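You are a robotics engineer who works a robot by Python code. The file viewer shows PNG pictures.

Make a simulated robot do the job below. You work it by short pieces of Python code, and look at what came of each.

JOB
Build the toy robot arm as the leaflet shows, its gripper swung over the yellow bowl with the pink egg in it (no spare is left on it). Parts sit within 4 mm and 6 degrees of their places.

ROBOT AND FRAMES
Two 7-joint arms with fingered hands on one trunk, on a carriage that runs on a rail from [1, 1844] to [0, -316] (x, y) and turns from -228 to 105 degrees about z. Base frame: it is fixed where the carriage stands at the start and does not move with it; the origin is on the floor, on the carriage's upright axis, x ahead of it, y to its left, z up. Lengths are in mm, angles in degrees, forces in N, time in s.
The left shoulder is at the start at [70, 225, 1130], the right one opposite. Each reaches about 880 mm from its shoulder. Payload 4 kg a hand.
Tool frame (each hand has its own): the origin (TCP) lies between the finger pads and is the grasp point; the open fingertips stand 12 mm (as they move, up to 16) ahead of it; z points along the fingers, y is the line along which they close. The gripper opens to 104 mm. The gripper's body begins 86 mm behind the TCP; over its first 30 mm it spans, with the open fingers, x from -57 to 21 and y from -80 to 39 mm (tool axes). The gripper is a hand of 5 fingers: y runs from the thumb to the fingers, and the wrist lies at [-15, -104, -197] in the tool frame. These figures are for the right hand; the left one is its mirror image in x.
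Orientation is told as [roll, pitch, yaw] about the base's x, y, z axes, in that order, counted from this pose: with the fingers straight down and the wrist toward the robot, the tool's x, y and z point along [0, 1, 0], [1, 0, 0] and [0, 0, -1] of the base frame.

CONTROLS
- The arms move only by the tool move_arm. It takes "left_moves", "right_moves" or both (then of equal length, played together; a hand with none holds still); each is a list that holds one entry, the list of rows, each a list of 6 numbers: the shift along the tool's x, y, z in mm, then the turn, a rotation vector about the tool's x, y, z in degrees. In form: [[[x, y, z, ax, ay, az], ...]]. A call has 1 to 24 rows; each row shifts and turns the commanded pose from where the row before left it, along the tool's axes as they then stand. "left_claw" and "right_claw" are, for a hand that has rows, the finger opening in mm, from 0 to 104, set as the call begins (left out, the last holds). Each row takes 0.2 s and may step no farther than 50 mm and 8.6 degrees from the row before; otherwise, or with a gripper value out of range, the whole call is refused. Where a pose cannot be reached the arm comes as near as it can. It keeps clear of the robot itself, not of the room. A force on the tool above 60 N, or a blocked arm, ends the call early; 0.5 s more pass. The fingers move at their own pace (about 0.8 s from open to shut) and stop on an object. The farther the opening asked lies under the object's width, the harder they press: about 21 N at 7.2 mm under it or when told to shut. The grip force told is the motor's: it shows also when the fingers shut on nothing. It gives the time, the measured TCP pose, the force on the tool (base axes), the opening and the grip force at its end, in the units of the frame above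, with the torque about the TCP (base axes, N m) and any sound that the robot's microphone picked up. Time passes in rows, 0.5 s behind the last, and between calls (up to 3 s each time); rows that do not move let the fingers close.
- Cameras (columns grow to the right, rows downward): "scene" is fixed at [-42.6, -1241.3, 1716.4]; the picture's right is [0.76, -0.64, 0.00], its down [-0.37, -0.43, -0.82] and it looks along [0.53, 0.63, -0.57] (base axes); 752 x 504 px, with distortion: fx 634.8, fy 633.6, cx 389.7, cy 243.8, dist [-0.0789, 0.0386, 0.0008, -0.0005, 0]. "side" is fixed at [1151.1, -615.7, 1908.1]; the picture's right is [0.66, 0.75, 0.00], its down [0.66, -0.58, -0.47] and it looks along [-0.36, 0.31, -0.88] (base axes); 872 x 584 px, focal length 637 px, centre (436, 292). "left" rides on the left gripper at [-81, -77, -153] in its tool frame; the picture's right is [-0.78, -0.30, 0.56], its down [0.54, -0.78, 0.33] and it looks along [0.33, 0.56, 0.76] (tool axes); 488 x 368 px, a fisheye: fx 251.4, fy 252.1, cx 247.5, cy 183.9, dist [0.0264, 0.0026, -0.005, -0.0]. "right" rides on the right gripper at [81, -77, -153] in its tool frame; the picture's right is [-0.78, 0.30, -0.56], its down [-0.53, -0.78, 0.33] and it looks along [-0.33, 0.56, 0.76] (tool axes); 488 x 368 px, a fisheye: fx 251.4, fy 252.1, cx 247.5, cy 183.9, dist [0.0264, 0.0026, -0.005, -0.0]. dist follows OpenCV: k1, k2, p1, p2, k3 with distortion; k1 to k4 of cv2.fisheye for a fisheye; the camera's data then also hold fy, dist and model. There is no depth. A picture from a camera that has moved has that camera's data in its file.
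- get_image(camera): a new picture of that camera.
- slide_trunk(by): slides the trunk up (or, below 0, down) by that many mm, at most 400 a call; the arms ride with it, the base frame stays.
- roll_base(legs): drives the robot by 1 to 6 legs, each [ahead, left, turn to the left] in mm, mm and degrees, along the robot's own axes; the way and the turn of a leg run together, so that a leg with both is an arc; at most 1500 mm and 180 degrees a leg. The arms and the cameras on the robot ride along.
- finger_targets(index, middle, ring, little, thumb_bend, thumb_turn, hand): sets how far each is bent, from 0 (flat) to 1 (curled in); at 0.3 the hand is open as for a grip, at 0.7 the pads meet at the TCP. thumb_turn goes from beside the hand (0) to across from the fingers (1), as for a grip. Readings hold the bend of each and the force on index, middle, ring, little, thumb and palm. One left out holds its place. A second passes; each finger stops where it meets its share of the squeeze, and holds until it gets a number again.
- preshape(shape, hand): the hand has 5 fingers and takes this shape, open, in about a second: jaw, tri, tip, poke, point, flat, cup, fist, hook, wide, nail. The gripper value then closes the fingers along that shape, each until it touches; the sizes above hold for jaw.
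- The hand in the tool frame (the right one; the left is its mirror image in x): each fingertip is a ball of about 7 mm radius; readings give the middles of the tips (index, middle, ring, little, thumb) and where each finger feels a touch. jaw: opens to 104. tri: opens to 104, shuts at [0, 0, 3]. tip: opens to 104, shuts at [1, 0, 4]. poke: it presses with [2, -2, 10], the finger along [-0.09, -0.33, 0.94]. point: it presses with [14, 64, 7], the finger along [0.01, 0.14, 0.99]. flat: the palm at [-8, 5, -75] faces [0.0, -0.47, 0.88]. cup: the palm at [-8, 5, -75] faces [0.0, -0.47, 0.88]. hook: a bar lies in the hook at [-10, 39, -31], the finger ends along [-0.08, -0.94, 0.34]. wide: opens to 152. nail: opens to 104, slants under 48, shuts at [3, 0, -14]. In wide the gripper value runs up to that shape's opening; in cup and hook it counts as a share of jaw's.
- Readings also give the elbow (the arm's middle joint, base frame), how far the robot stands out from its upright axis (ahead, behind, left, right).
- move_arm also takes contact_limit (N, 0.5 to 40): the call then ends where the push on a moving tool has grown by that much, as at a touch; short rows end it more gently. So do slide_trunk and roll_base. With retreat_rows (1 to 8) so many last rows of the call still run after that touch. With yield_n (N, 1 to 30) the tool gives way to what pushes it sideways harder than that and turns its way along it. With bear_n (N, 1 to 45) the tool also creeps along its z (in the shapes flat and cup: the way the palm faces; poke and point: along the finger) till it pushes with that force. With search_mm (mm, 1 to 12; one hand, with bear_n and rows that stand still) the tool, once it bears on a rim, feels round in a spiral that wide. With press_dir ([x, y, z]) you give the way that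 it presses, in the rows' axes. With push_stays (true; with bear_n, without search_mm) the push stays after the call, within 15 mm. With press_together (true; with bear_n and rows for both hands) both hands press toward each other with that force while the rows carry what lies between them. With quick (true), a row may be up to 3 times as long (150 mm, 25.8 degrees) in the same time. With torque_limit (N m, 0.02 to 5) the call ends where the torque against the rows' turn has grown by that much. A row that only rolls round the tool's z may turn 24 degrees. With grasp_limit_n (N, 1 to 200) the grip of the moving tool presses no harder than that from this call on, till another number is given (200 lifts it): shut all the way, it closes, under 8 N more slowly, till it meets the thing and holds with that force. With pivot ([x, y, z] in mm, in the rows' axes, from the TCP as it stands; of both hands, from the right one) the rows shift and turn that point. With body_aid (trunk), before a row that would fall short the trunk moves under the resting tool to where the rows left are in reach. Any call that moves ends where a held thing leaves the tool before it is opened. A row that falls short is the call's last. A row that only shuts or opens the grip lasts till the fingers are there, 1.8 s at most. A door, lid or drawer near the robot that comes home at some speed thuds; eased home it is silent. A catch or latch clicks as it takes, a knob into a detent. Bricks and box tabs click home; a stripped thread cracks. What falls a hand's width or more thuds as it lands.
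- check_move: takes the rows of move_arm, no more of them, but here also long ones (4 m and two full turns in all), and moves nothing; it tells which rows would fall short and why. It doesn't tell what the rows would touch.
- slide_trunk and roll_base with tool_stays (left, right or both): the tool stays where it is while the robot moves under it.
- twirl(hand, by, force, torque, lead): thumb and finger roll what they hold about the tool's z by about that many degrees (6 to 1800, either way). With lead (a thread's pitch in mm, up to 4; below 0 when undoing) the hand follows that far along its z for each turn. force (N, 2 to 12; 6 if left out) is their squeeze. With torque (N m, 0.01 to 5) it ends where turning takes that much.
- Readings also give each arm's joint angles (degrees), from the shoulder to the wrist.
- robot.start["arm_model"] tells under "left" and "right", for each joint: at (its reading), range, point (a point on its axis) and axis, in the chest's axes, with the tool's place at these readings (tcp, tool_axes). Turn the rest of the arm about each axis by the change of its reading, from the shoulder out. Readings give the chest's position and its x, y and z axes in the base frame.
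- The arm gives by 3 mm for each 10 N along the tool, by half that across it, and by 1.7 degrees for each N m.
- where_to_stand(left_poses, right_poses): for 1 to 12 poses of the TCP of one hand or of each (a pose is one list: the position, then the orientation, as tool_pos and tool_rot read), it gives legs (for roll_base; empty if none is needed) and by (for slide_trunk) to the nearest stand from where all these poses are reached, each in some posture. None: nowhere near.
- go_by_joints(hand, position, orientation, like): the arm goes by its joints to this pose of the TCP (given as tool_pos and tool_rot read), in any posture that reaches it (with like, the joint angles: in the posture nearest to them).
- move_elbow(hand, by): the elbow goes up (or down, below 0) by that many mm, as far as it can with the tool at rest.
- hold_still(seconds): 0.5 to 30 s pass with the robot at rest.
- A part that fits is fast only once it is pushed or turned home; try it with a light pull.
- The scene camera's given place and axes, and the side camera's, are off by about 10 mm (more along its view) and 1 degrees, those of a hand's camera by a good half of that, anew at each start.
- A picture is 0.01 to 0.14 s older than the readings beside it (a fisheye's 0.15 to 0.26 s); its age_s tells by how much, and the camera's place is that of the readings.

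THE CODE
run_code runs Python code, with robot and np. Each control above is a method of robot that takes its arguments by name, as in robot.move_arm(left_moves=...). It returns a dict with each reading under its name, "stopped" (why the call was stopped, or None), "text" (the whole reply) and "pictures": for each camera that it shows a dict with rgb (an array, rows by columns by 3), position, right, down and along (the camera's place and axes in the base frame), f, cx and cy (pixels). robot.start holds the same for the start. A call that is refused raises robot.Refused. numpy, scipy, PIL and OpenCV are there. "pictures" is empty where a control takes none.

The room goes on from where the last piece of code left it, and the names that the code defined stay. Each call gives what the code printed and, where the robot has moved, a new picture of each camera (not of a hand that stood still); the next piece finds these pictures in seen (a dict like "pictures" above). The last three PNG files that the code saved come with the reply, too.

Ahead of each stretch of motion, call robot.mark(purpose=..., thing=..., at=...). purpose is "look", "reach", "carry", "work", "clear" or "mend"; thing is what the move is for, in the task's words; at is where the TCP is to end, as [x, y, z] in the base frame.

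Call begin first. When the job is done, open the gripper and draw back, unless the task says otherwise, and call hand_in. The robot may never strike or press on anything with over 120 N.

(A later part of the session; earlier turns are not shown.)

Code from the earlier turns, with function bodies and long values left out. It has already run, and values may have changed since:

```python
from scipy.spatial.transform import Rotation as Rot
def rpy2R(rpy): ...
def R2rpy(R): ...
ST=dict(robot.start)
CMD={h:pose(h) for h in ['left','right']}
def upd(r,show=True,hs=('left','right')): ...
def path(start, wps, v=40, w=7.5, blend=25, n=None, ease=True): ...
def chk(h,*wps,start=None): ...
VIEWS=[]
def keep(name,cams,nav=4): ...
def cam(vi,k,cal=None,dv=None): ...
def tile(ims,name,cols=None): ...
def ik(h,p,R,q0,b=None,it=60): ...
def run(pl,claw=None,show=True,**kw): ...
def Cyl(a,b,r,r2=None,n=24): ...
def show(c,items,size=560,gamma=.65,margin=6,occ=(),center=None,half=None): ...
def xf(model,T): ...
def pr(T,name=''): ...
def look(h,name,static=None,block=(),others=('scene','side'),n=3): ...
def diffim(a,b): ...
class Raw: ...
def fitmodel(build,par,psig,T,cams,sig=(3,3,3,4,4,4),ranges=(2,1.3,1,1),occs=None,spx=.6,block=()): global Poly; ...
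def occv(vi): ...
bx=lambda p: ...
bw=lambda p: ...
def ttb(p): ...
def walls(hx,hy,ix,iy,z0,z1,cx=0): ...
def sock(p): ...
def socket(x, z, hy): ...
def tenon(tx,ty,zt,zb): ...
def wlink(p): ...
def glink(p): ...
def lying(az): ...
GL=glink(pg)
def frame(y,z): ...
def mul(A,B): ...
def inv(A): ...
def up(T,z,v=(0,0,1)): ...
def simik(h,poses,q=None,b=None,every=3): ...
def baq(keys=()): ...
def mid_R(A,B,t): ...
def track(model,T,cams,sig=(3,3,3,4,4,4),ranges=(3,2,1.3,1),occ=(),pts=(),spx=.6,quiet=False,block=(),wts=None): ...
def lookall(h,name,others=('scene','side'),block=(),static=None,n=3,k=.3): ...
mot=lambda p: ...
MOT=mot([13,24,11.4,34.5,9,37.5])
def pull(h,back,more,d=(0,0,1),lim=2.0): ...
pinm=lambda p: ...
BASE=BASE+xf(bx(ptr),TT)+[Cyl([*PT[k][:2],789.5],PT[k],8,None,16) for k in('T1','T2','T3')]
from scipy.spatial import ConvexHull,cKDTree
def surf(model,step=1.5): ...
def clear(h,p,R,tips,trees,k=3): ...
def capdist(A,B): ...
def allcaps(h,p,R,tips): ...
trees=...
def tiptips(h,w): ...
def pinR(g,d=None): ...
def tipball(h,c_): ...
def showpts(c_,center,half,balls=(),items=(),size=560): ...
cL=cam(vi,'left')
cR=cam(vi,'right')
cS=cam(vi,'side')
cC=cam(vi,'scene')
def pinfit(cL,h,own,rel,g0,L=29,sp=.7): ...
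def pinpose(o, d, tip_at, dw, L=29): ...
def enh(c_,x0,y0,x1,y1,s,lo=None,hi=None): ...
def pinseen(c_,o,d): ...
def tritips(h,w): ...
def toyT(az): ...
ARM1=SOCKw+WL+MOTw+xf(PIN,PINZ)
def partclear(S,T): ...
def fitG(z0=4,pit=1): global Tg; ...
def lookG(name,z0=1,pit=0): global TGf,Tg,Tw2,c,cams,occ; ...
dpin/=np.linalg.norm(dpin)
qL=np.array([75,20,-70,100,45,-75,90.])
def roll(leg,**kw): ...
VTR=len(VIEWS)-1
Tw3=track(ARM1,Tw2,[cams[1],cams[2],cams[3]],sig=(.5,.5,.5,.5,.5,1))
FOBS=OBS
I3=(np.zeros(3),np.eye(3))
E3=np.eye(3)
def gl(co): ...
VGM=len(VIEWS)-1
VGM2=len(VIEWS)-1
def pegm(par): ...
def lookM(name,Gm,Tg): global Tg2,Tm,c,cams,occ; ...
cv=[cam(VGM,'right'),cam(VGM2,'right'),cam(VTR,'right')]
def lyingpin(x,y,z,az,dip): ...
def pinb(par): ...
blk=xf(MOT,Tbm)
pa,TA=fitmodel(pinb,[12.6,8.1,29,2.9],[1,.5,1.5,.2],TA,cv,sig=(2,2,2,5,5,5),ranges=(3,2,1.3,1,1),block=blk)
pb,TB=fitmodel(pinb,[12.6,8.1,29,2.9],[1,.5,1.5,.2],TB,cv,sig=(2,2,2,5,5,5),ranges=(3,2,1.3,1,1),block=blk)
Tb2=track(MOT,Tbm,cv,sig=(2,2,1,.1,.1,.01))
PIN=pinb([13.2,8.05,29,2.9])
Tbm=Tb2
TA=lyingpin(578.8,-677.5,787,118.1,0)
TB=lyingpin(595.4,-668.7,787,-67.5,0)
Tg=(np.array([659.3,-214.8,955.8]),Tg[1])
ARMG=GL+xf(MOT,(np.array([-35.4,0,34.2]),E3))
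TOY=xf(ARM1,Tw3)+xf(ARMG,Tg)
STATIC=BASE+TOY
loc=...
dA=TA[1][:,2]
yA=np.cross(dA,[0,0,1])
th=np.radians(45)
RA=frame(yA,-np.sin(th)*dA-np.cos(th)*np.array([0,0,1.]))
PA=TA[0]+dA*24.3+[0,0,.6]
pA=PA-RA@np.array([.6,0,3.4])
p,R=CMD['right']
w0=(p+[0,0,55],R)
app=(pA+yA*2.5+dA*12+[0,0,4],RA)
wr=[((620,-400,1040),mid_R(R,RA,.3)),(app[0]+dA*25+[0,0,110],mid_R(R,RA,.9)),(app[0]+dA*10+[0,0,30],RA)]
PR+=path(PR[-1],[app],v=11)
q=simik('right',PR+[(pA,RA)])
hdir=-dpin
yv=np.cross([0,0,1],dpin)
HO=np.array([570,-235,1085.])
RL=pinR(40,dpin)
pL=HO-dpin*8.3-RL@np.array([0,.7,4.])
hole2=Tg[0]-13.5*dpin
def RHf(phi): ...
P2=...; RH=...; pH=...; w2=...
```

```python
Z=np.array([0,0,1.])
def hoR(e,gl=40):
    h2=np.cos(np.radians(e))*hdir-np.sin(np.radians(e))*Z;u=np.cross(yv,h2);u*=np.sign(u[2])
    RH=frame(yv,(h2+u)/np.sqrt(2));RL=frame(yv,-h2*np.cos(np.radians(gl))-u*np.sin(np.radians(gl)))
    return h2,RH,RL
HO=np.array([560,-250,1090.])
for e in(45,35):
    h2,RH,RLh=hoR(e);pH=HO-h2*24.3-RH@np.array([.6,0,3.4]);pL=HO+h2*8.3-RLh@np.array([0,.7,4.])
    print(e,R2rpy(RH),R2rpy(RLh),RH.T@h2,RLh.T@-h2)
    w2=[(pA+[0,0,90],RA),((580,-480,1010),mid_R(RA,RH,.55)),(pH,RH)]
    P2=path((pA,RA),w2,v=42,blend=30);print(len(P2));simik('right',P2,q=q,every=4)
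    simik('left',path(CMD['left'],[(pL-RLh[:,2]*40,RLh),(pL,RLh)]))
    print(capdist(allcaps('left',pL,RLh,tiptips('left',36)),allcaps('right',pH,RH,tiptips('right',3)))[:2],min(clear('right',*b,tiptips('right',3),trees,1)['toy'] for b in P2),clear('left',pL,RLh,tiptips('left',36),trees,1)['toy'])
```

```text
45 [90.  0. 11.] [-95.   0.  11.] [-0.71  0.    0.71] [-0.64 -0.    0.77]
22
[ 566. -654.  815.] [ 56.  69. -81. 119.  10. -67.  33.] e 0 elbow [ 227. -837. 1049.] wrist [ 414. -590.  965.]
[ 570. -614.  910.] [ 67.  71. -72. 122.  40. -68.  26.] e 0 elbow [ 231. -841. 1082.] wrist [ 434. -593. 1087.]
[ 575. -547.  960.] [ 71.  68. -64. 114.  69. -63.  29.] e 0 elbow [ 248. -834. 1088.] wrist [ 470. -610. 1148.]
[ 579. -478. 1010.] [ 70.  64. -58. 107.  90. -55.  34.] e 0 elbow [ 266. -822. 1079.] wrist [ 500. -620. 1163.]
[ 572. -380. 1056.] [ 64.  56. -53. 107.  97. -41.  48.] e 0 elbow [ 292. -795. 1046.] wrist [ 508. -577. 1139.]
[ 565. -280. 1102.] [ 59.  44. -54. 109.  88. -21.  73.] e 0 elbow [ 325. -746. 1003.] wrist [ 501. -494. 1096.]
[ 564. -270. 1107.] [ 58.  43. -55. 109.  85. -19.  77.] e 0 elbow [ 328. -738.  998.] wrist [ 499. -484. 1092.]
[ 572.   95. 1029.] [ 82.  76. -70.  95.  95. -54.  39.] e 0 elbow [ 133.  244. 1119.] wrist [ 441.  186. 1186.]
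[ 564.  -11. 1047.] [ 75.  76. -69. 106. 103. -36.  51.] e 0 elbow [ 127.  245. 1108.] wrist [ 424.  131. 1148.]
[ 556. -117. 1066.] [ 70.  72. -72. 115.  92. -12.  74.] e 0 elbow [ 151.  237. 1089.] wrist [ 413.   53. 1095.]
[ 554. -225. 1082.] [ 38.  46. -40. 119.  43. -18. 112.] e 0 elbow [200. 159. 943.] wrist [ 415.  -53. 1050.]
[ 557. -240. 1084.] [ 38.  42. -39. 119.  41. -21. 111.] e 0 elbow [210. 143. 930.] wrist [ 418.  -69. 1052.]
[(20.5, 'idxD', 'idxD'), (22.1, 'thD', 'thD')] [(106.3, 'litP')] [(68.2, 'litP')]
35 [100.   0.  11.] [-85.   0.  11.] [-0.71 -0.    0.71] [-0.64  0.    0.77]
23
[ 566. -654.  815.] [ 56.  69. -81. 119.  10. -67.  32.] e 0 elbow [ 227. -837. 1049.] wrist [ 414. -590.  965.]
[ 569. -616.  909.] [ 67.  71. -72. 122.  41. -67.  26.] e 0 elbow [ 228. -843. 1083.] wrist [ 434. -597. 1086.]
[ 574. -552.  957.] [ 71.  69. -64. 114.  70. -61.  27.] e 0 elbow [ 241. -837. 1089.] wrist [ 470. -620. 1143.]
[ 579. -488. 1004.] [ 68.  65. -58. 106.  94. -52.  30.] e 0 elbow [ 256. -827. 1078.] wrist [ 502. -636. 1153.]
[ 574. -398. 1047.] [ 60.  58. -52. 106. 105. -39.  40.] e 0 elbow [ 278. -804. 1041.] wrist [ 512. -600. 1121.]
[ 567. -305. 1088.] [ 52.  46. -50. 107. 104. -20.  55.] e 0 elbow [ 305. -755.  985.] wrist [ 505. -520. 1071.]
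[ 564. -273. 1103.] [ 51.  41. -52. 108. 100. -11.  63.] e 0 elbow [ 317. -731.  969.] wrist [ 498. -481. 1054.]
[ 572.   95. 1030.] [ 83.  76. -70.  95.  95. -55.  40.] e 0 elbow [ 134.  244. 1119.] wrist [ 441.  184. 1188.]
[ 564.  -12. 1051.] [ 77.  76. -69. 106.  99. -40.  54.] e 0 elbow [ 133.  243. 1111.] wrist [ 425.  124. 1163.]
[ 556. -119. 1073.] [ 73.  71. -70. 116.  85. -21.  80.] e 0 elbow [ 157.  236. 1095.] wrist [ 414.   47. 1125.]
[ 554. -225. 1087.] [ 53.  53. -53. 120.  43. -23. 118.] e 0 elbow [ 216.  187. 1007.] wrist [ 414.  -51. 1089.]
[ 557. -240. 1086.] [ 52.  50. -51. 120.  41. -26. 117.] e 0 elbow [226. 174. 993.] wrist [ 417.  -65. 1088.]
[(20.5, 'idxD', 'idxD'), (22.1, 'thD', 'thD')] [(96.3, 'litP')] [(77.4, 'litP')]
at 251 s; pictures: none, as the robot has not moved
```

```python
def sph(az,el): az,el=np.radians([az,el]);return np.array([np.cos(az)*np.cos(el),np.sin(az)*np.cos(el),np.sin(el)])
def rollset(h2,dt,phis):
    # orientations that map the tool direction dt (in the x-z plane) onto h2
    a=np.cross(Z,h2);a=a/np.linalg.norm(a) if np.linalg.norm(a)>1e-6 else np.array([0,1.,0]);b=np.cross(h2,a)
    Bt=np.c_[dt,[0,1,0],np.cross(dt,[0,1,0])]
    for ph in phis:
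        y=np.cos(np.radians(ph))*a+np.sin(np.radians(ph))*b
        yield ph,np.c_[h2,y,np.cross(h2,y)]@Bt.T
def search_ho(dR,gl,HO,qR0,qL0,RR0,RL0,s_=24.3,azs=range(0,360,30),els=(-90,-70,-50,-30,-10,10,30)):
    out=[];dL=np.array([-np.sin(np.radians(gl)),0,np.cos(np.radians(gl))])
    def ang(A,B): return np.degrees(Rot.from_matrix(A.T@B).magnitude())
    for el in els:
        for az in (azs if el>-90 else [0]):
            h2=sph(az,el);cand={}
            for h,dt,dd,q0,R0,pt,off,lim in(('right',dR,h2,qR0,RR0,HO-h2*s_,np.array([.6,0,3.4]),150),('left',dL,-h2,qL0,RL0,HO+h2*8.3,np.array([0,.7,4.]),75)):
                cand[h]=[]
                for ph,R in rollset(dd,dt,range(0,360,30)):
                    a=ang(R,R0)
                    if a>lim: continue
                    p=pt-R@off;q,e,pts=ik(h,p,R,q0,it=40)
                    if e>1: continue
                    cost=a+3*max(0,q[5]+40)+2*max(0,abs(q[6])-105)+2*max(0,abs(q[4])-115)+3*max(0,q[1]-75)+3*max(0,q[3]-128)+2*max(0,-q[5]-95)
                    cand[h].append((cost,ph,p,R,q))
            for a in sorted(cand['right'],key=lambda t:t[0])[:3]:
                for b in sorted(cand['left'],key=lambda t:t[0])[:3]: out.append((a[0]+b[0],az,el,a,b))
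    out.sort(key=lambda t:t[0]);res=[]
    for t in out[:14]:
        cd=capdist(allcaps('left',t[4][2],t[4][3],tiptips('left',36)),allcaps('right',t[3][2],t[3][3],tiptips('right',3)))[0]
        print(round(t[0]),t[1],t[2],'R',R2rpy(t[3][3]).round(),t[3][4].round(),'L',R2rpy(t[4][3]).round(),t[4][4].round(),cd);res.append(t)
    return res
qLi=ik('left',hole2-dpin*12,RL,qL,it=100)[0];print(qLi)
res=search_ho(np.array([-.707,0,.707]),40,np.array([560,-270,1085.]),np.array([65,55,-55,108,60,-65,35.]),qLi,RA,RL)
```

```text
[ 61.02  41.87 -58.28  95.93  60.66 -44.22  73.4 ]
164 60 10 R [-57.  29. 144.] [  85.   38.  -63.  108.   98.  -67. -104.] L [-40.   0. -30.] [ 81.  34. -58.  89. 101. -68.  31.] (21.4, 'idxD', 'thD')
167 30 10 R [-55.   0. 120.] [ 81.  42. -63. 115.  89. -49. -64.] L [-40.   0. -60.] [ 85.  19. -57.  60. 116. -90.  -5.] (20.3, 'idxD', 'thD')
168 60 10 R [-64.  59. 133.] [ 97.  36. -79. 121.  69. -68. -90.] L [-40.   0. -30.] [ 81.  34. -58.  89. 101. -68.  31.] (23.6, 'idxD', 'thD')
168 30 10 R [-57.  29. 114.] [ 93.  32. -72. 117.  70. -70. -55.] L [-40.   0. -60.] [ 85.  19. -57.  60. 116. -90.  -5.] (21.4, 'idxD', 'thD')
169 60 -10 R [-35.   0. 150.] [ 83.  25. -54.  80. 117. -90. -97.] L [-60.   0. -30.] [ 70.  33. -49.  85. 112. -64.  29.] (20.3, 'idxD', 'thD')
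169 60 -10 R [-33.  29. 156.] [  94.   27.  -66.   93.  104.  -88. -100.] L [-60.   0. -30.] [ 70.  33. -49.  85. 112. -64.  29.] (21.4, 'idxD', 'thD')
171 30 30 R [-79.  26. 104.] [ 89.  39. -80. 129.  39. -58. -42.] L [-16.  26. -44.] [102.  13. -78.  60. 106. -96.  12.] (23.6, 'idxD', 'thD')
171 60 10 R [-57.  29. 144.] [  85.   38.  -63.  108.   98.  -67. -104.] L [-38.  29. -24.] [ 92.  22. -67.  68. 107. -90.  43.] (23.6, 'idxD', 'thD')
171 30 30 R [-94.  49.  79.] [101.  21. -95. 126.  32. -87. -37.] L [-16.  26. -44.] [102.  13. -78.  60. 106. -96.  12.] (25.7, 'idxD', 'idxD')
172 60 30 R [-94.  49. 109.] [ 94.  44. -89. 129.  40. -48. -70.] L [-20.   0. -30.] [ 89.  31. -64.  92.  89. -75.  34.] (23.6, 'idxD', 'thD')
173 60 30 R [-94.  49. 109.] [ 94.  44. -89. 129.  40. -48. -70.] L [-16.  26. -14.] [100.  20. -75.  73.  97. -93.  47.] (25.7, 'idxD', 'idxD')
175 60 10 R [-64.  59. 133.] [ 97.  36. -79. 121.  69. -68. -90.] L [-38.  29. -24.] [ 92.  22. -67.  68. 107. -90.  43.] (25.7, 'idxD', 'idxD')
175 60 10 R [-57.  29. 144.] [  85.   38.  -63.  108.   98.  -67. -104.] L [-38. -29. -36.] [ 67.  40. -51.  99. 105. -45.   6.] (20.3, 'idxD', 'thD')
176 60 10 R [-55.   0. 150.] [  71.   32.  -47.   92.  117.  -76. -109.] L [-40.   0. -30.] [ 81.  34. -58.  89. 101. -68.  31.] (20.3, 'idxD', 'thD')
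at 251 s; pictures: none, as the robot has not moved
```

```python
p,R=CMD['right'];w0=(p+[0,0,52],R)
robot.mark(purpose='clear',thing='green motor',at=[float(x) for x in w0[0].round()])
r=run({'right':[(p+[0,0,2],R)]*2+path((p+[0,0,2],R),[w0],v=22)},{'right':40},show=False)
upd(robot.preshape(shape='tip',hand='right'),False)
robot.mark(purpose='reach',thing='orange pin',at=[float(x) for x in pA.round()])
app=(pA+yA*2.5+dA*12+[0,0,5],RA)
wr=[((625,-400,1045),mid_R(R,RA,.3)),(app[0]+dA*25+[0,0,110],mid_R(R,RA,.9)),(app[0]+dA*10+[0,0,32],RA)]
PR=path(w0,wr,v=44,blend=35);PR+=path(PR[-1],[app],v=10)
r=run({'right':PR},{'right':13})
print(ST['right_joint angles'],ST['right_fingertips'])
LOOSE=xf(MOT,Tbm)+xf(PIN,TA)+xf(PIN,TB)
cams=lookall('right','A near',others=('scene','side'),static=STATIC+LOOSE,block=FOBS);c=cams[0]
bl=tipball('right',c)
tile([showpts(k,PA,hf,bl,[(LOOSE,I3),(BASE,I3,(0,0,255))],size=700) for k,hf in zip(cams,(60,35))],'a.png')
print((bl-PA)@np.c_[dA,yA,Z])
```

```text
t 257.6 right [563.6, -643.6, 796.2] [-45.1, 0.0, 28.0] F [0.7, 0.0, -0.2] M [0.01, 0.04, 0.01] w 11.6 gf 0.0 ff [0.0, 0.1, 0.0, 0.1, 0.1, 0.0]
[32.7, 62.8, -56.2, 118.0, 4.9, -68.9, 23.6] [[1.2, 13.8, 3.5], [-8.3, -4.2, -47.0], [-25.0, -7.1, -55.8], [-35.7, -8.0, -62.8], [-0.8, -13.4, 2.4]]
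reloc2 [ 0.1   0.93  0.74 -0.17  0.2   0.02] n 1006 scores [160, 160, 160, 160, 160]
seen-cmd [ 1.48 -0.1   2.  ]
[[11.54 17.54  6.46]
 [10.94 -9.65  8.74]]
at 258 s; pictures: scene, right, side, a.png
```

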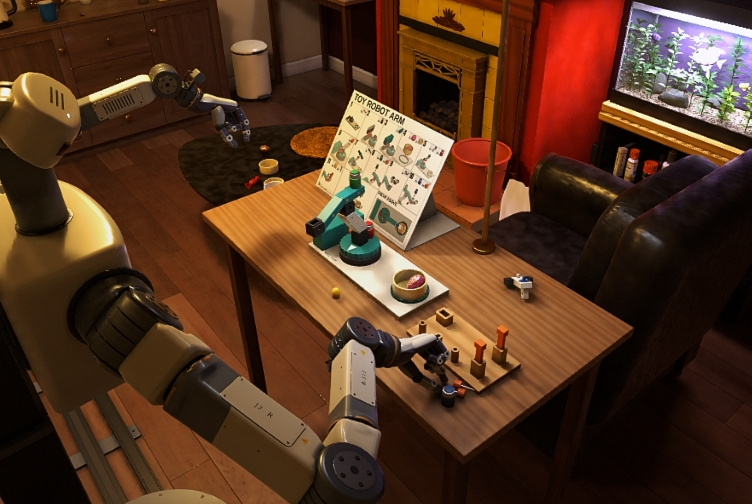

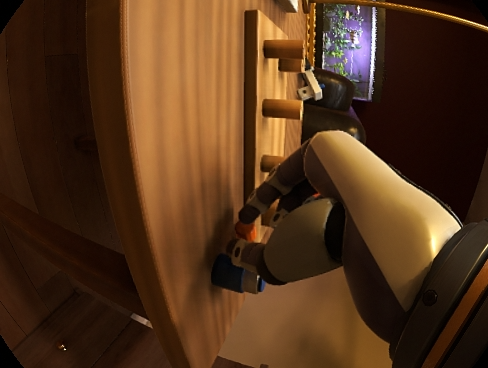

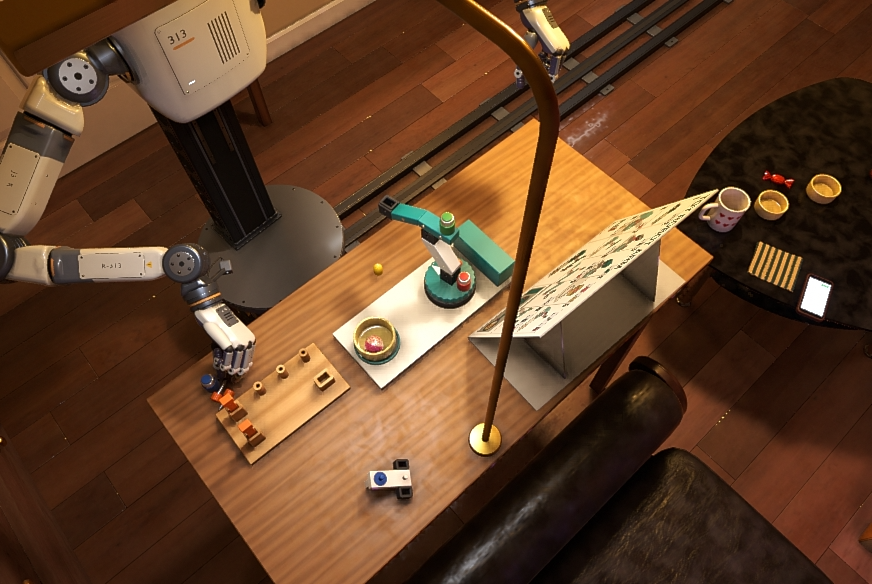

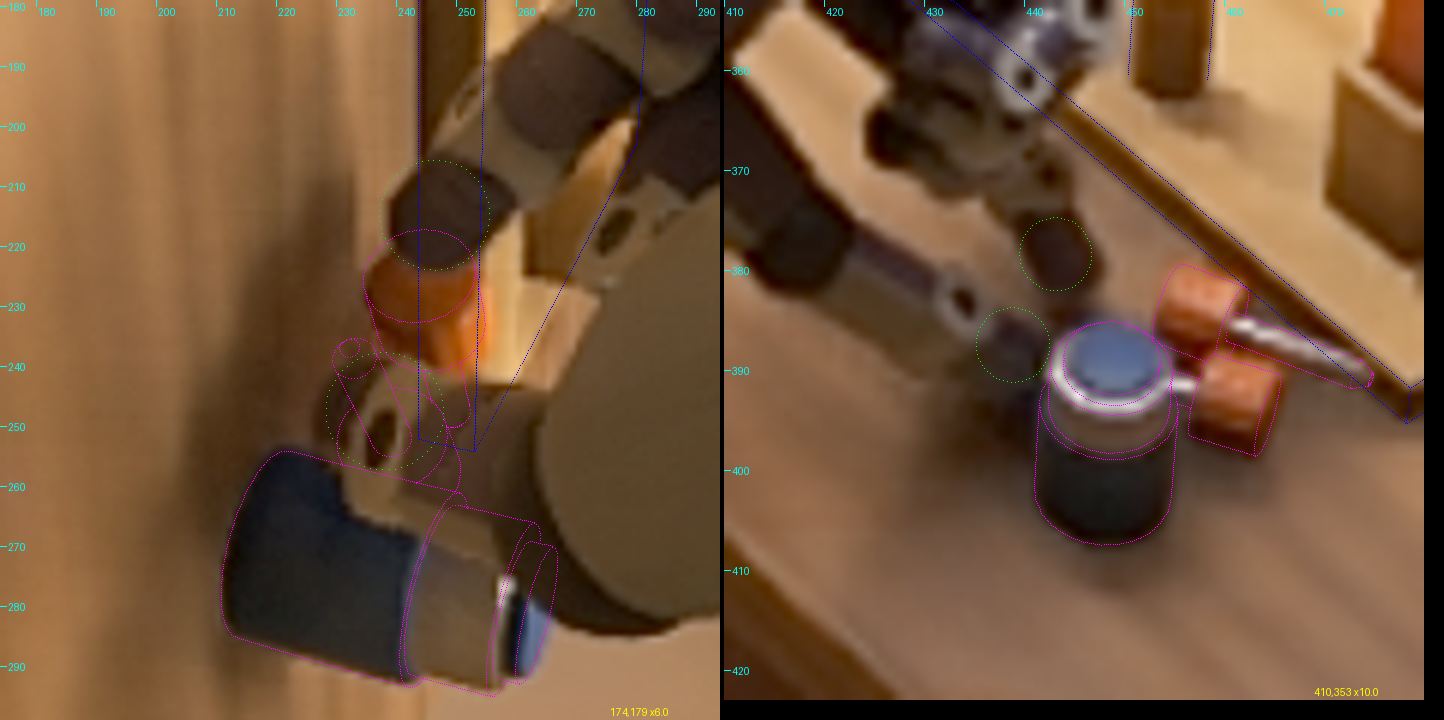

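```python
p=CMD['right'][0]-yA*1.2
L=[(p-dA*a+[0,0,-z],RA) for a,z in((1.5,3.5),(3.5,6.2),(6.5,7),(9,7),(11.2,7),(11.2,7))]
r=run({'right':L},contact_limit=3);print(r['stopped'],r.get('right_touch'))
cams=lookall('right','A at',others=('scene','side'),static=STATIC+xf(PIN,TB),block=FOBS+xf(MOT,Tbm));c=cams[0]
bl=tipball('right',c)
tile([showpts(k,PA,hf,bl,[(LOOSE,I3),(BASE,I3,(0,0,255))],size=700) for k,hf in zip(cams,(60,30))],'a.png')
print((bl-PA)@np.c_[dA,yA,Z])
```

```text
STOPPED: stopped in row 6 (right hand): the force on the tool changed by as much as was asked; the commanded pose now lies on the row's line, as far along as the tool got
t 259.9 right [568.9, -652.6, 791.0] [-45.1, 0.0, 28.0] F [-0.7, 0.1, 0.9] M [0.0, -0.03, 0.0] w 13.2 gf 6.2 ff [2.9, 0.0, 0.0, 0.0, 2.1, 0.1]
stopped in row 6 (right hand): the force on the tool changed by as much as was asked; the commanded pose now lies on the row's line, as far along as the tool got [[2.0, 4.5, 5.0], None, None, None, [-0.2, -3.0, 1.5]]
reloc2 [ 0.8  -0.08 -1.46 -0.24  0.17 -0.01] n 953 scores [132, 131, 131, 131, 131]
seen-cmd [ 1.66 -0.04  1.  ]
[[ 0.67 11.04 -1.16]
 [ 1.62 -6.15  1.37]]
at 260 s; pictures: scene, right, side, a.png
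```

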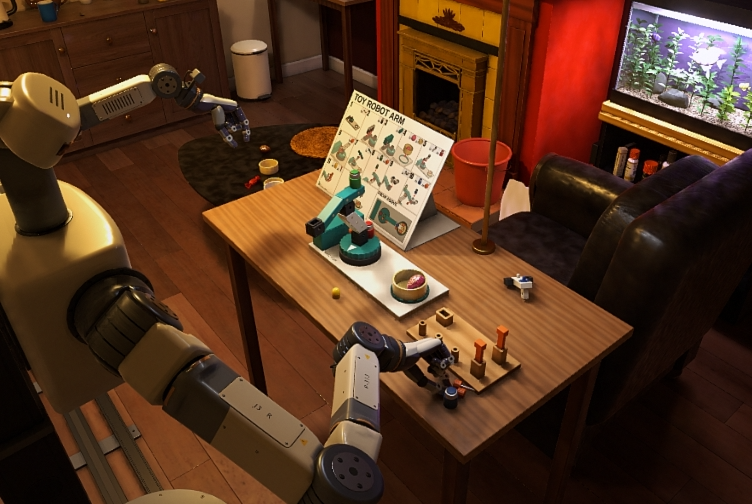

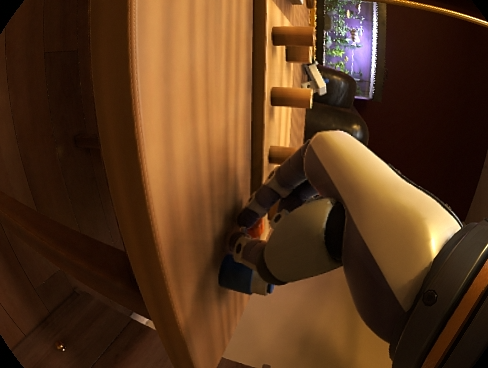

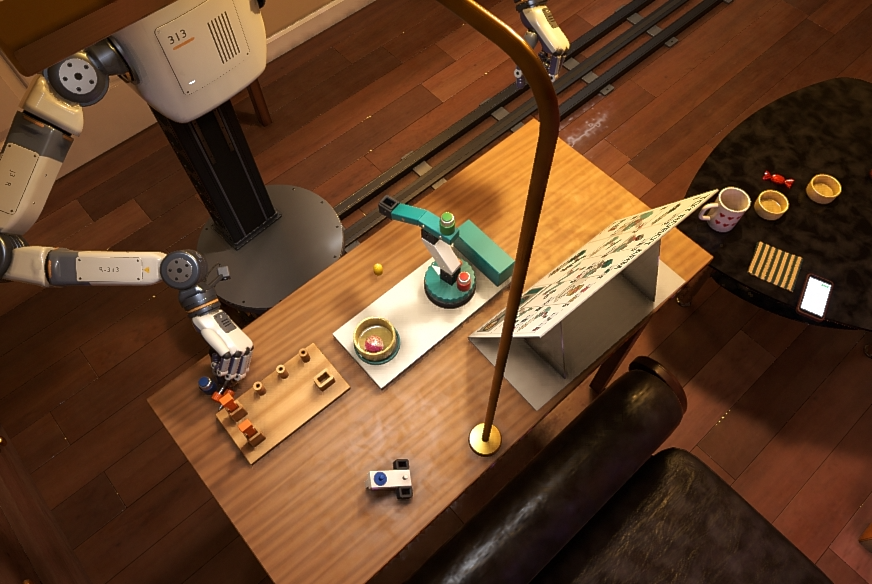

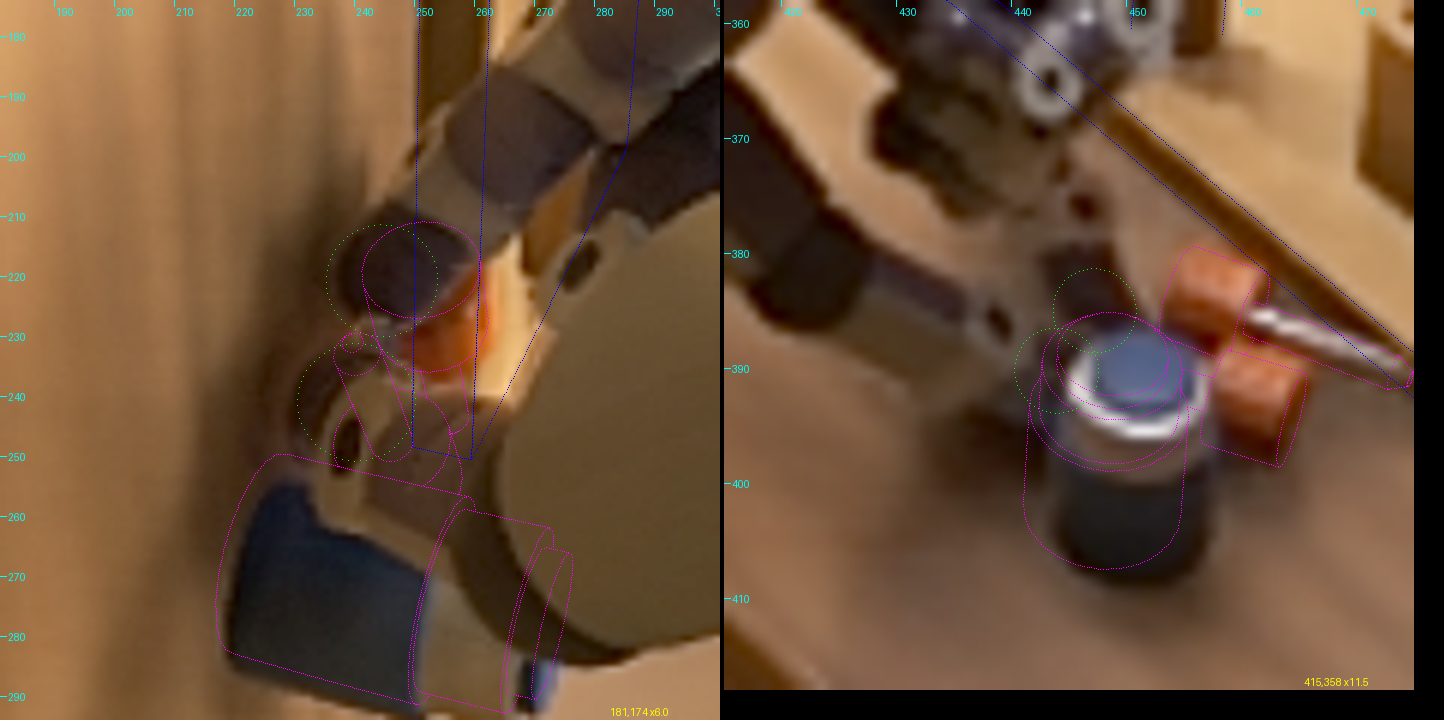

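```python
p=CMD['right'][0]-dA*1.0
r=run({'right':[(p,RA)]*3},{'right':0},grasp_limit_n=10);print(ST['right_fingertips'],r.get('right_touch'))
robot.mark(purpose='carry',thing='orange pin (hand-over to the left hand)',at=[545,-315,1085])
r=run({'right':[(p+[0,0,z]+dA*z*.25,RA) for z in(4,11,20,30,38)]});print(ST['right_fingertips'],r.get('right_touch'))
V=keep('A lifted',['right','scene','side']);vi=len(VIEWS)-1;cs=[cam(vi,k) for k in('right','scene','side')];c=cs[0]
Tp=(c['tp']+RA@np.array([.6,0,3.4])-dA*24,TA[1])
tile([showpts(k,Tp[0],hf,tipball('right',c),[(PIN,Tp)],size=600) for k,hf in zip(cs,(45,30,30))],'a.png')
```

```text
t 261.1 right [568.8, -653.1, 791.2] [-45.1, -0.2, 28.0] F [-0.1, 0.1, 1.2] M [0.0, -0.04, 0.0] w 9.6 gf 9.0 ff [7.3, 0.1, 0.0, 0.1, 5.1, 0.0]
[[1.2, 8.3, 3.0], [-7.9, -2.0, -57.0], [-24.9, -5.3, -65.4], [-36.6, -4.7, -69.7], [1.3, -8.7, 1.0]] [[2.1, 4.3, 4.4], None, None, None, [1.2, -3.0, 1.7]]
t 262.4 right [565.0, -644.6, 828.5] [-45.1, -0.1, 28.1] F [-0.8, 0.5, 0.3] M [0.0, 0.0, -0.02] w 8.4 gf 4.4 ff [2.5, 0.0, 0.0, 0.1, 2.5, 0.0]
[[1.2, 8.3, 3.0], [-8.2, -2.9, -56.0], [-25.6, -4.1, -64.5], [-36.8, -5.9, -69.9], [0.0, -8.9, 1.5]] [[0.9, 3.0, 3.3], None, None, None, [-0.1, -2.4, 1.6]]
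at 262 s; pictures: scene, right, side, a.png
```

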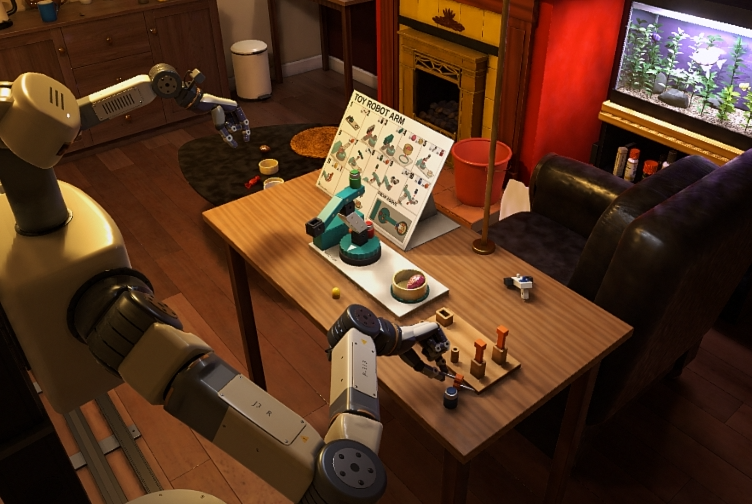

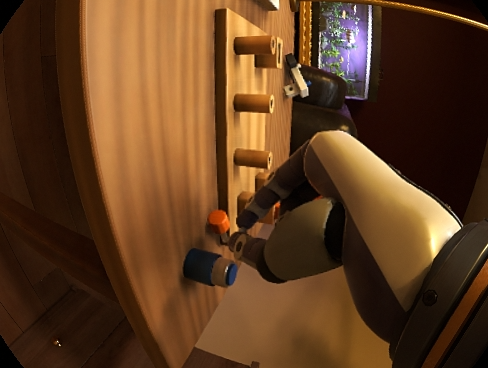

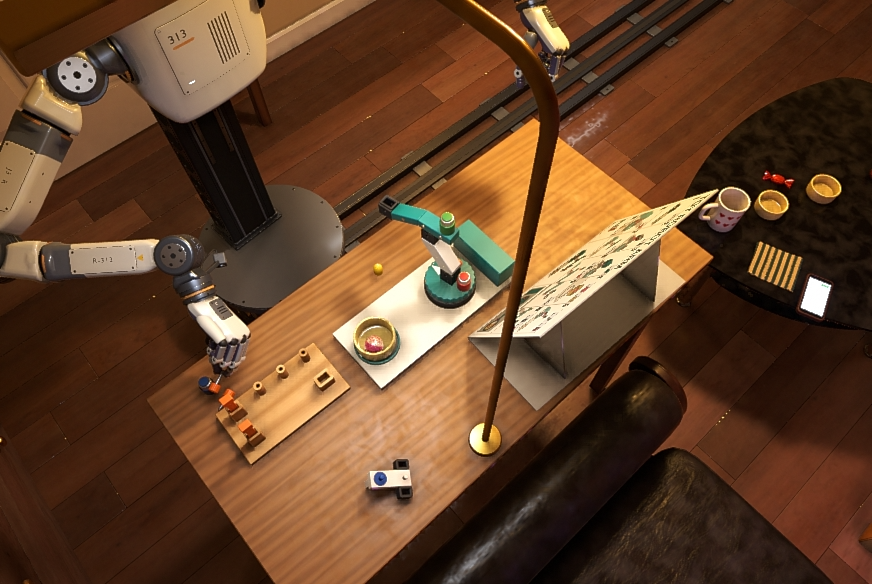

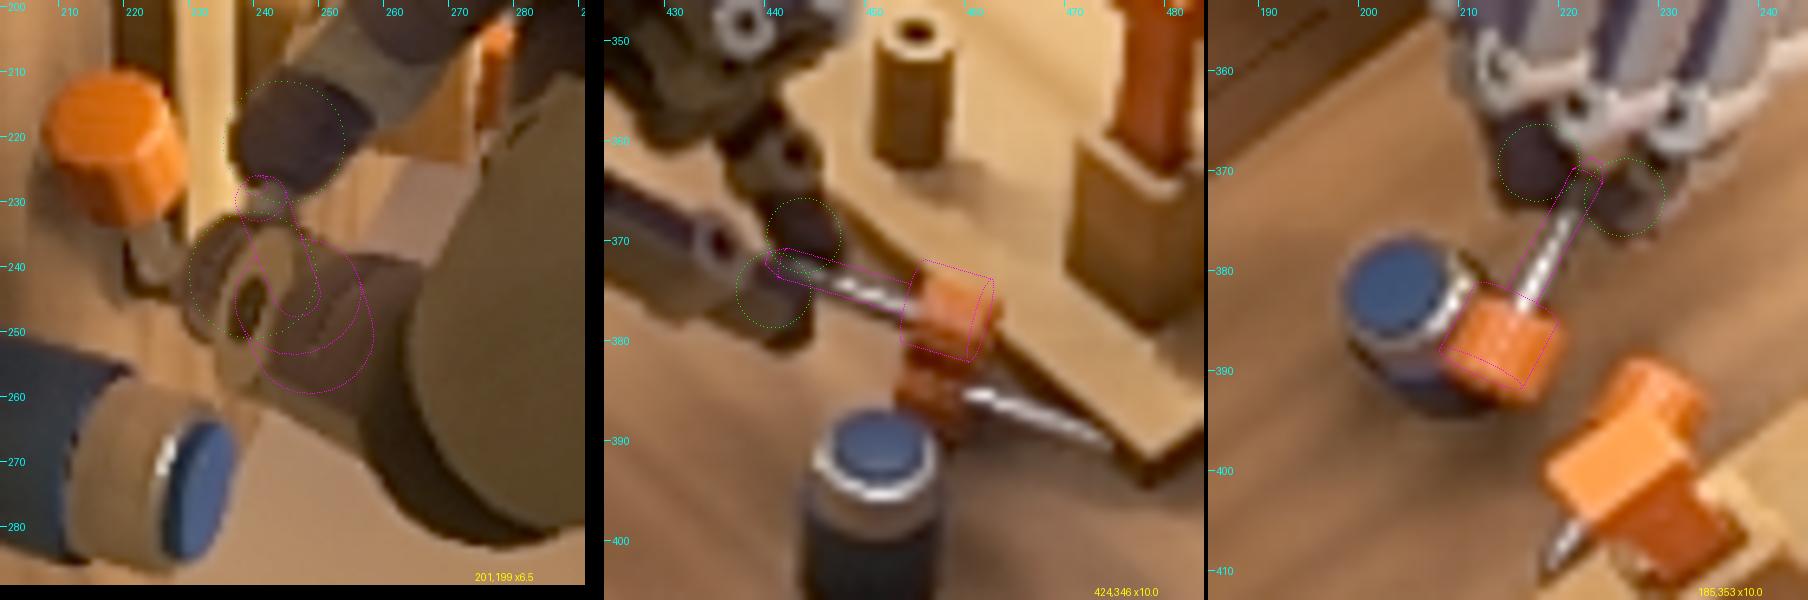

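```python
h2=sph(47,0);RH=rpy2R([-45,0,137]);RLh=pinR(40,-h2);print(RH.T@h2,R2rpy(RLh))
HO=np.array([555,-300,1075.]);pH=HO-h2*25.5-RH@np.array([.6,0,2.5]);pL=HO+h2*8.6-RLh@np.array([0,.7,4.])
p,R=CMD['right']
w2=[(p+[-5,15,85],R),((545,-470,1020),mid_R(R,RH,.55)),(pH,RH)]
P2=path(CMD['right'],w2,v=36,w=6.5,blend=30);print(len(P2));simik('right',P2)
PL=path(CMD['left'],[((600,-130,1130),mid_R(CMD['left'][1],RLh,.7)),(pL-RLh[:,2]*55,RLh)],n=len(P2),blend=40);PL+=path(PL[-1],[(pL-RLh[:,2]*20,RLh)],v=12);simik('left',PL+[(pL,RLh)])
for i in range(0,len(PL),3):
    a=PL[i];b=P2[min(i,len(P2)-1)]
    print(a[0].round(),b[0].round(),capdist(allcaps('left',*a,tiptips('left',40)),allcaps('right',*b,tiptips('right',3)))[0],clear('left',*a,tiptips('left',40),trees,1)['toy'],clear('right',*b,tiptips('right',3),trees,1)['toy'])
print(chk('right',*w2));print(chk('left',((600,-130,1130),mid_R(CMD['left'][1],RLh,.7)),(pL,RLh)))
```

```text
[-0.71  0.    0.71] [-50.   0. -43.]
21
[ 562. -642.  847.] [ 37.  65. -53. 123.  12. -73.  20.] e 0 elbow [ 210. -828. 1008.] wrist [ 409. -577.  997.]
[ 557. -612.  924.] [ 45.  67. -50. 130.  24. -77.  11.] e 0 elbow [ 222. -832. 1032.] wrist [ 397. -566. 1074.]
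[ 553. -562.  958.] [ 50.  69. -49. 132.  37. -67.  -2.] e 0 elbow [ 221. -837. 1049.] wrist [ 387. -570. 1108.]
[ 548. -512.  992.] [ 56.  68. -48. 131.  55. -58. -21.] e 0 elbow [ 230. -836. 1060.] wrist [ 394. -572. 1142.]
[ 545. -461. 1023.] [ 62.  64. -48. 126.  76. -56. -43.] e 0 elbow [ 257. -822. 1063.] wrist [ 417. -567. 1173.]
[ 541. -404. 1045.] [ 67.  55. -48. 118.  93. -60. -64.] e 0 elbow [ 300. -790. 1057.] wrist [ 455. -545. 1195.]
[ 538. -346. 1067.] [ 71.  43. -48. 107. 105. -69. -81.] e 0 elbow [ 349. -739. 1055.] wrist [ 502. -508. 1217.]
[ 537. -320. 1077.] [ 73.  37. -48. 100. 109. -75. -89.] e 0 elbow [ 370. -708. 1057.] wrist [ 525. -485. 1227.]
[ 575.  105. 1030.] [ 84.  74. -71.  92.  94. -58.  36.] e 0 elbow [ 142.  243. 1122.] wrist [ 449.  189. 1195.]
[ 581.   50. 1053.] [ 84.  68. -68.  90. 100. -62.  32.] e 0 elbow [ 174.  233. 1121.] wrist [ 472.  162. 1214.]
[ 587.   -5. 1077.] [ 85.  61. -65.  87. 105. -67.  28.] e 0 elbow [ 212.  216. 1120.] wrist [ 500.  131. 1232.]
[ 593.  -60. 1100.] [ 85.  53. -61.  82. 109. -71.  25.] e 0 elbow [ 253.  191. 1119.] wrist [ 531.   97. 1248.]
[ 598. -115. 1122.] [ 86.  44. -58.  76. 112. -76.  21.] e 0 elbow [ 294.  156. 1118.] wrist [ 564.   57. 1260.]
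[ 597. -173. 1124.] [ 84.  36. -55.  71. 113. -78.  18.] e 0 elbow [ 326.  119. 1109.] wrist [ 590.    9. 1254.]
[ 593. -232. 1117.] [ 82.  27. -53.  67. 114. -80.  14.] e 0 elbow [ 352.   76. 1096.] wrist [ 613.  -45. 1236.]
[ 588. -264. 1108.] [ 80.  23. -51.  66. 113. -80.  13.] e 0 elbow [ 362.   54. 1086.] wrist [ 621.  -75. 1224.]
[ 573. -280. 1090.] [ 77.  23. -51.  72. 111. -78.  16.] e 0 elbow [ 357.   56. 1067.] wrist [ 606.  -91. 1206.]
[ 562. -291. 1078.] [ 75.  24. -51.  76. 109. -76.  17.] e 0 elbow [ 354.   58. 1055.] wrist [ 596. -102. 1193.]
[ 575.  105. 1030.] [ 562. -642.  847.] (627.1, 'thD', 'cam') [(309.8, 'idxD')] [(291.7, 'cam')]
[ 581.   50. 1053.] [ 557. -612.  924.] (563.5, 'thD', 'cam') [(253.3, 'idxD')] [(283.5, 'palm1')]
[ 587.   -5. 1077.] [ 553. -562.  958.] (486.6, 'thD', 'palm1') [(200.4, 'idxD')] [(247.2, 'palm1')]
[ 593.  -60. 1100.] [ 548. -512.  992.] (398.1, 'idxD', 'palm2') [(155.3, 'idxD')] [(217.6, 'idxP')]
[ 598. -115. 1122.] [ 545. -461. 1023.] (301.5, 'idxD', 'palm3') [(125.4, 'idxD')] [(186.6, 'idxP')]
[ 597. -173. 1124.] [ 541. -404. 1045.] (197.2, 'idxD', 'litP') [(107.4, 'idxD')] [(154.8, 'idxM')]
[ 593. -232. 1117.] [ 538. -346. 1067.] (97.3, 'idxD', 'litP') [(83.5, 'litP')] [(130.2, 'idxD')]
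[ 588. -264. 1108.] [ 537. -320. 1077.] (58.6, 'thD', 'litP') [(80.4, 'litP')] [(123.7, 'idxD')]
[ 573. -280. 1090.] [ 537. -320. 1077.] (37.7, 'idxD', 'thD') [(73.1, 'palm3')] [(123.7, 'idxD')]
every row is in reach
right fingertips at the last pose, as now bent (base frame): [[532.0, -313.0, 1076.0], [516.0, -346.0, 1124.0], [521.0, -342.0, 1142.0], [525.0, -340.0, 1154.0], [544.0, -324.0, 1078.0]]
every row is in reach
left fingertips at the last pose, as now bent (base frame): [[575.0, -308.0, 1075.0], [588.0, -258.0, 1102.0], [597.0, -245.0, 1094.0], [605.0, -234.0, 1089.0], [545.0, -280.0, 1075.0]]
at 262 s; pictures: scene, side
```

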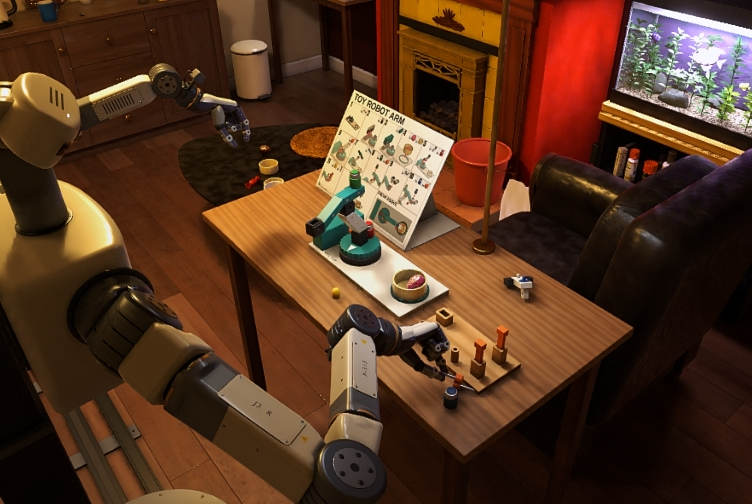

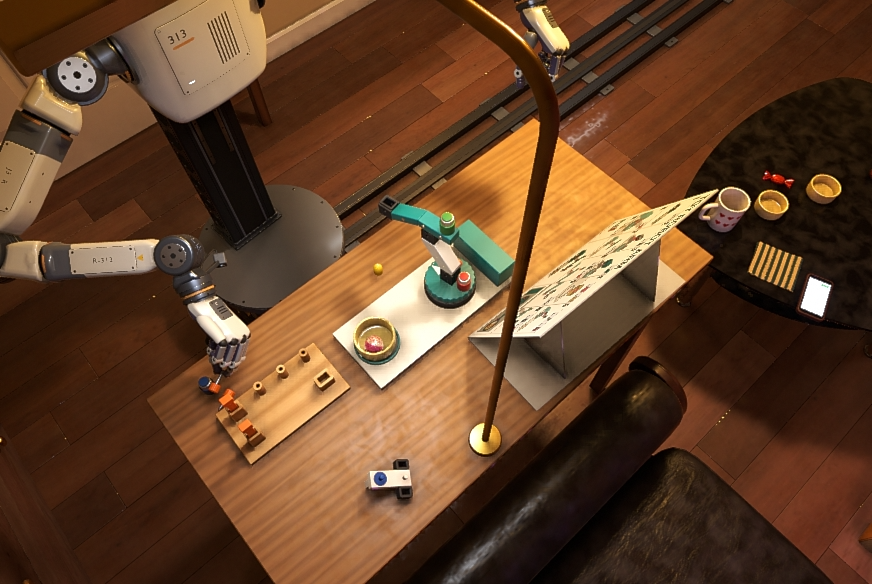

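```python
r=run({'right':P2,'left':PL},{'left':38})
print(ST['right_fingertips'],ST['right_joint angles'],ST['left_joint angles'])
def hoview(name,Tp=None,hfs=(45,45,22,22),size=560):
    global cL,cR,cS,cC,bl
    keep(name,['left','right','side','scene']);vi=len(VIEWS)-1
    cL,cR,cS,cC=[cam(vi,k) for k in('left','right','side','scene')];bl=np.r_[tipball('left',cL),tipball('right',cR)]
    if Tp is None: Tp=(bl[2:].mean(0)+h2*25.5,frame(cR['tR'][:,1]-(cR['tR'][:,1]@h2)*h2,-h2))
    tile([showpts(k,Tp[0],hf,bl,[(PIN,Tp)],size=size) for k,hf in zip((cL,cR,cS,cC),hfs)],'a.png',2);return Tp
Tp=hoview('ho A0',size=640)
```

```text
t 269.0 right [537.0, -319.9, 1078.9] [-45.3, 0.4, 136.9] F [-0.4, 0.0, 0.1] M [0.01, 0.0, -0.01] w 7.3 gf 4.8 ff [2.9, 0.0, 0.0, 0.0, 3.0, 0.0]
t 269.0 left [570.9, -280.2, 1090.8] [-49.8, 0.1, -42.9] F [0.0, 0.1, -0.4] M [0.01, 0.0, -0.02] w 33.2 gf 0.1 ff [0.0, 0.0, 0.0, 0.1, 0.0, 0.1]
[[1.3, 8.0, 2.7], [-8.2, -2.9, -56.0], [-24.8, -5.0, -62.1], [-36.5, -7.1, -67.7], [0.1, -9.3, 2.4]] [72.1, 36.8, -47.4, 100.8, 108.4, -74.5, -88.4] [82.6, 27.4, -62.8, 72.8, 120.7, -71.1, 12.7]
at 269 s; pictures: scene, right, left, side, a.png
```

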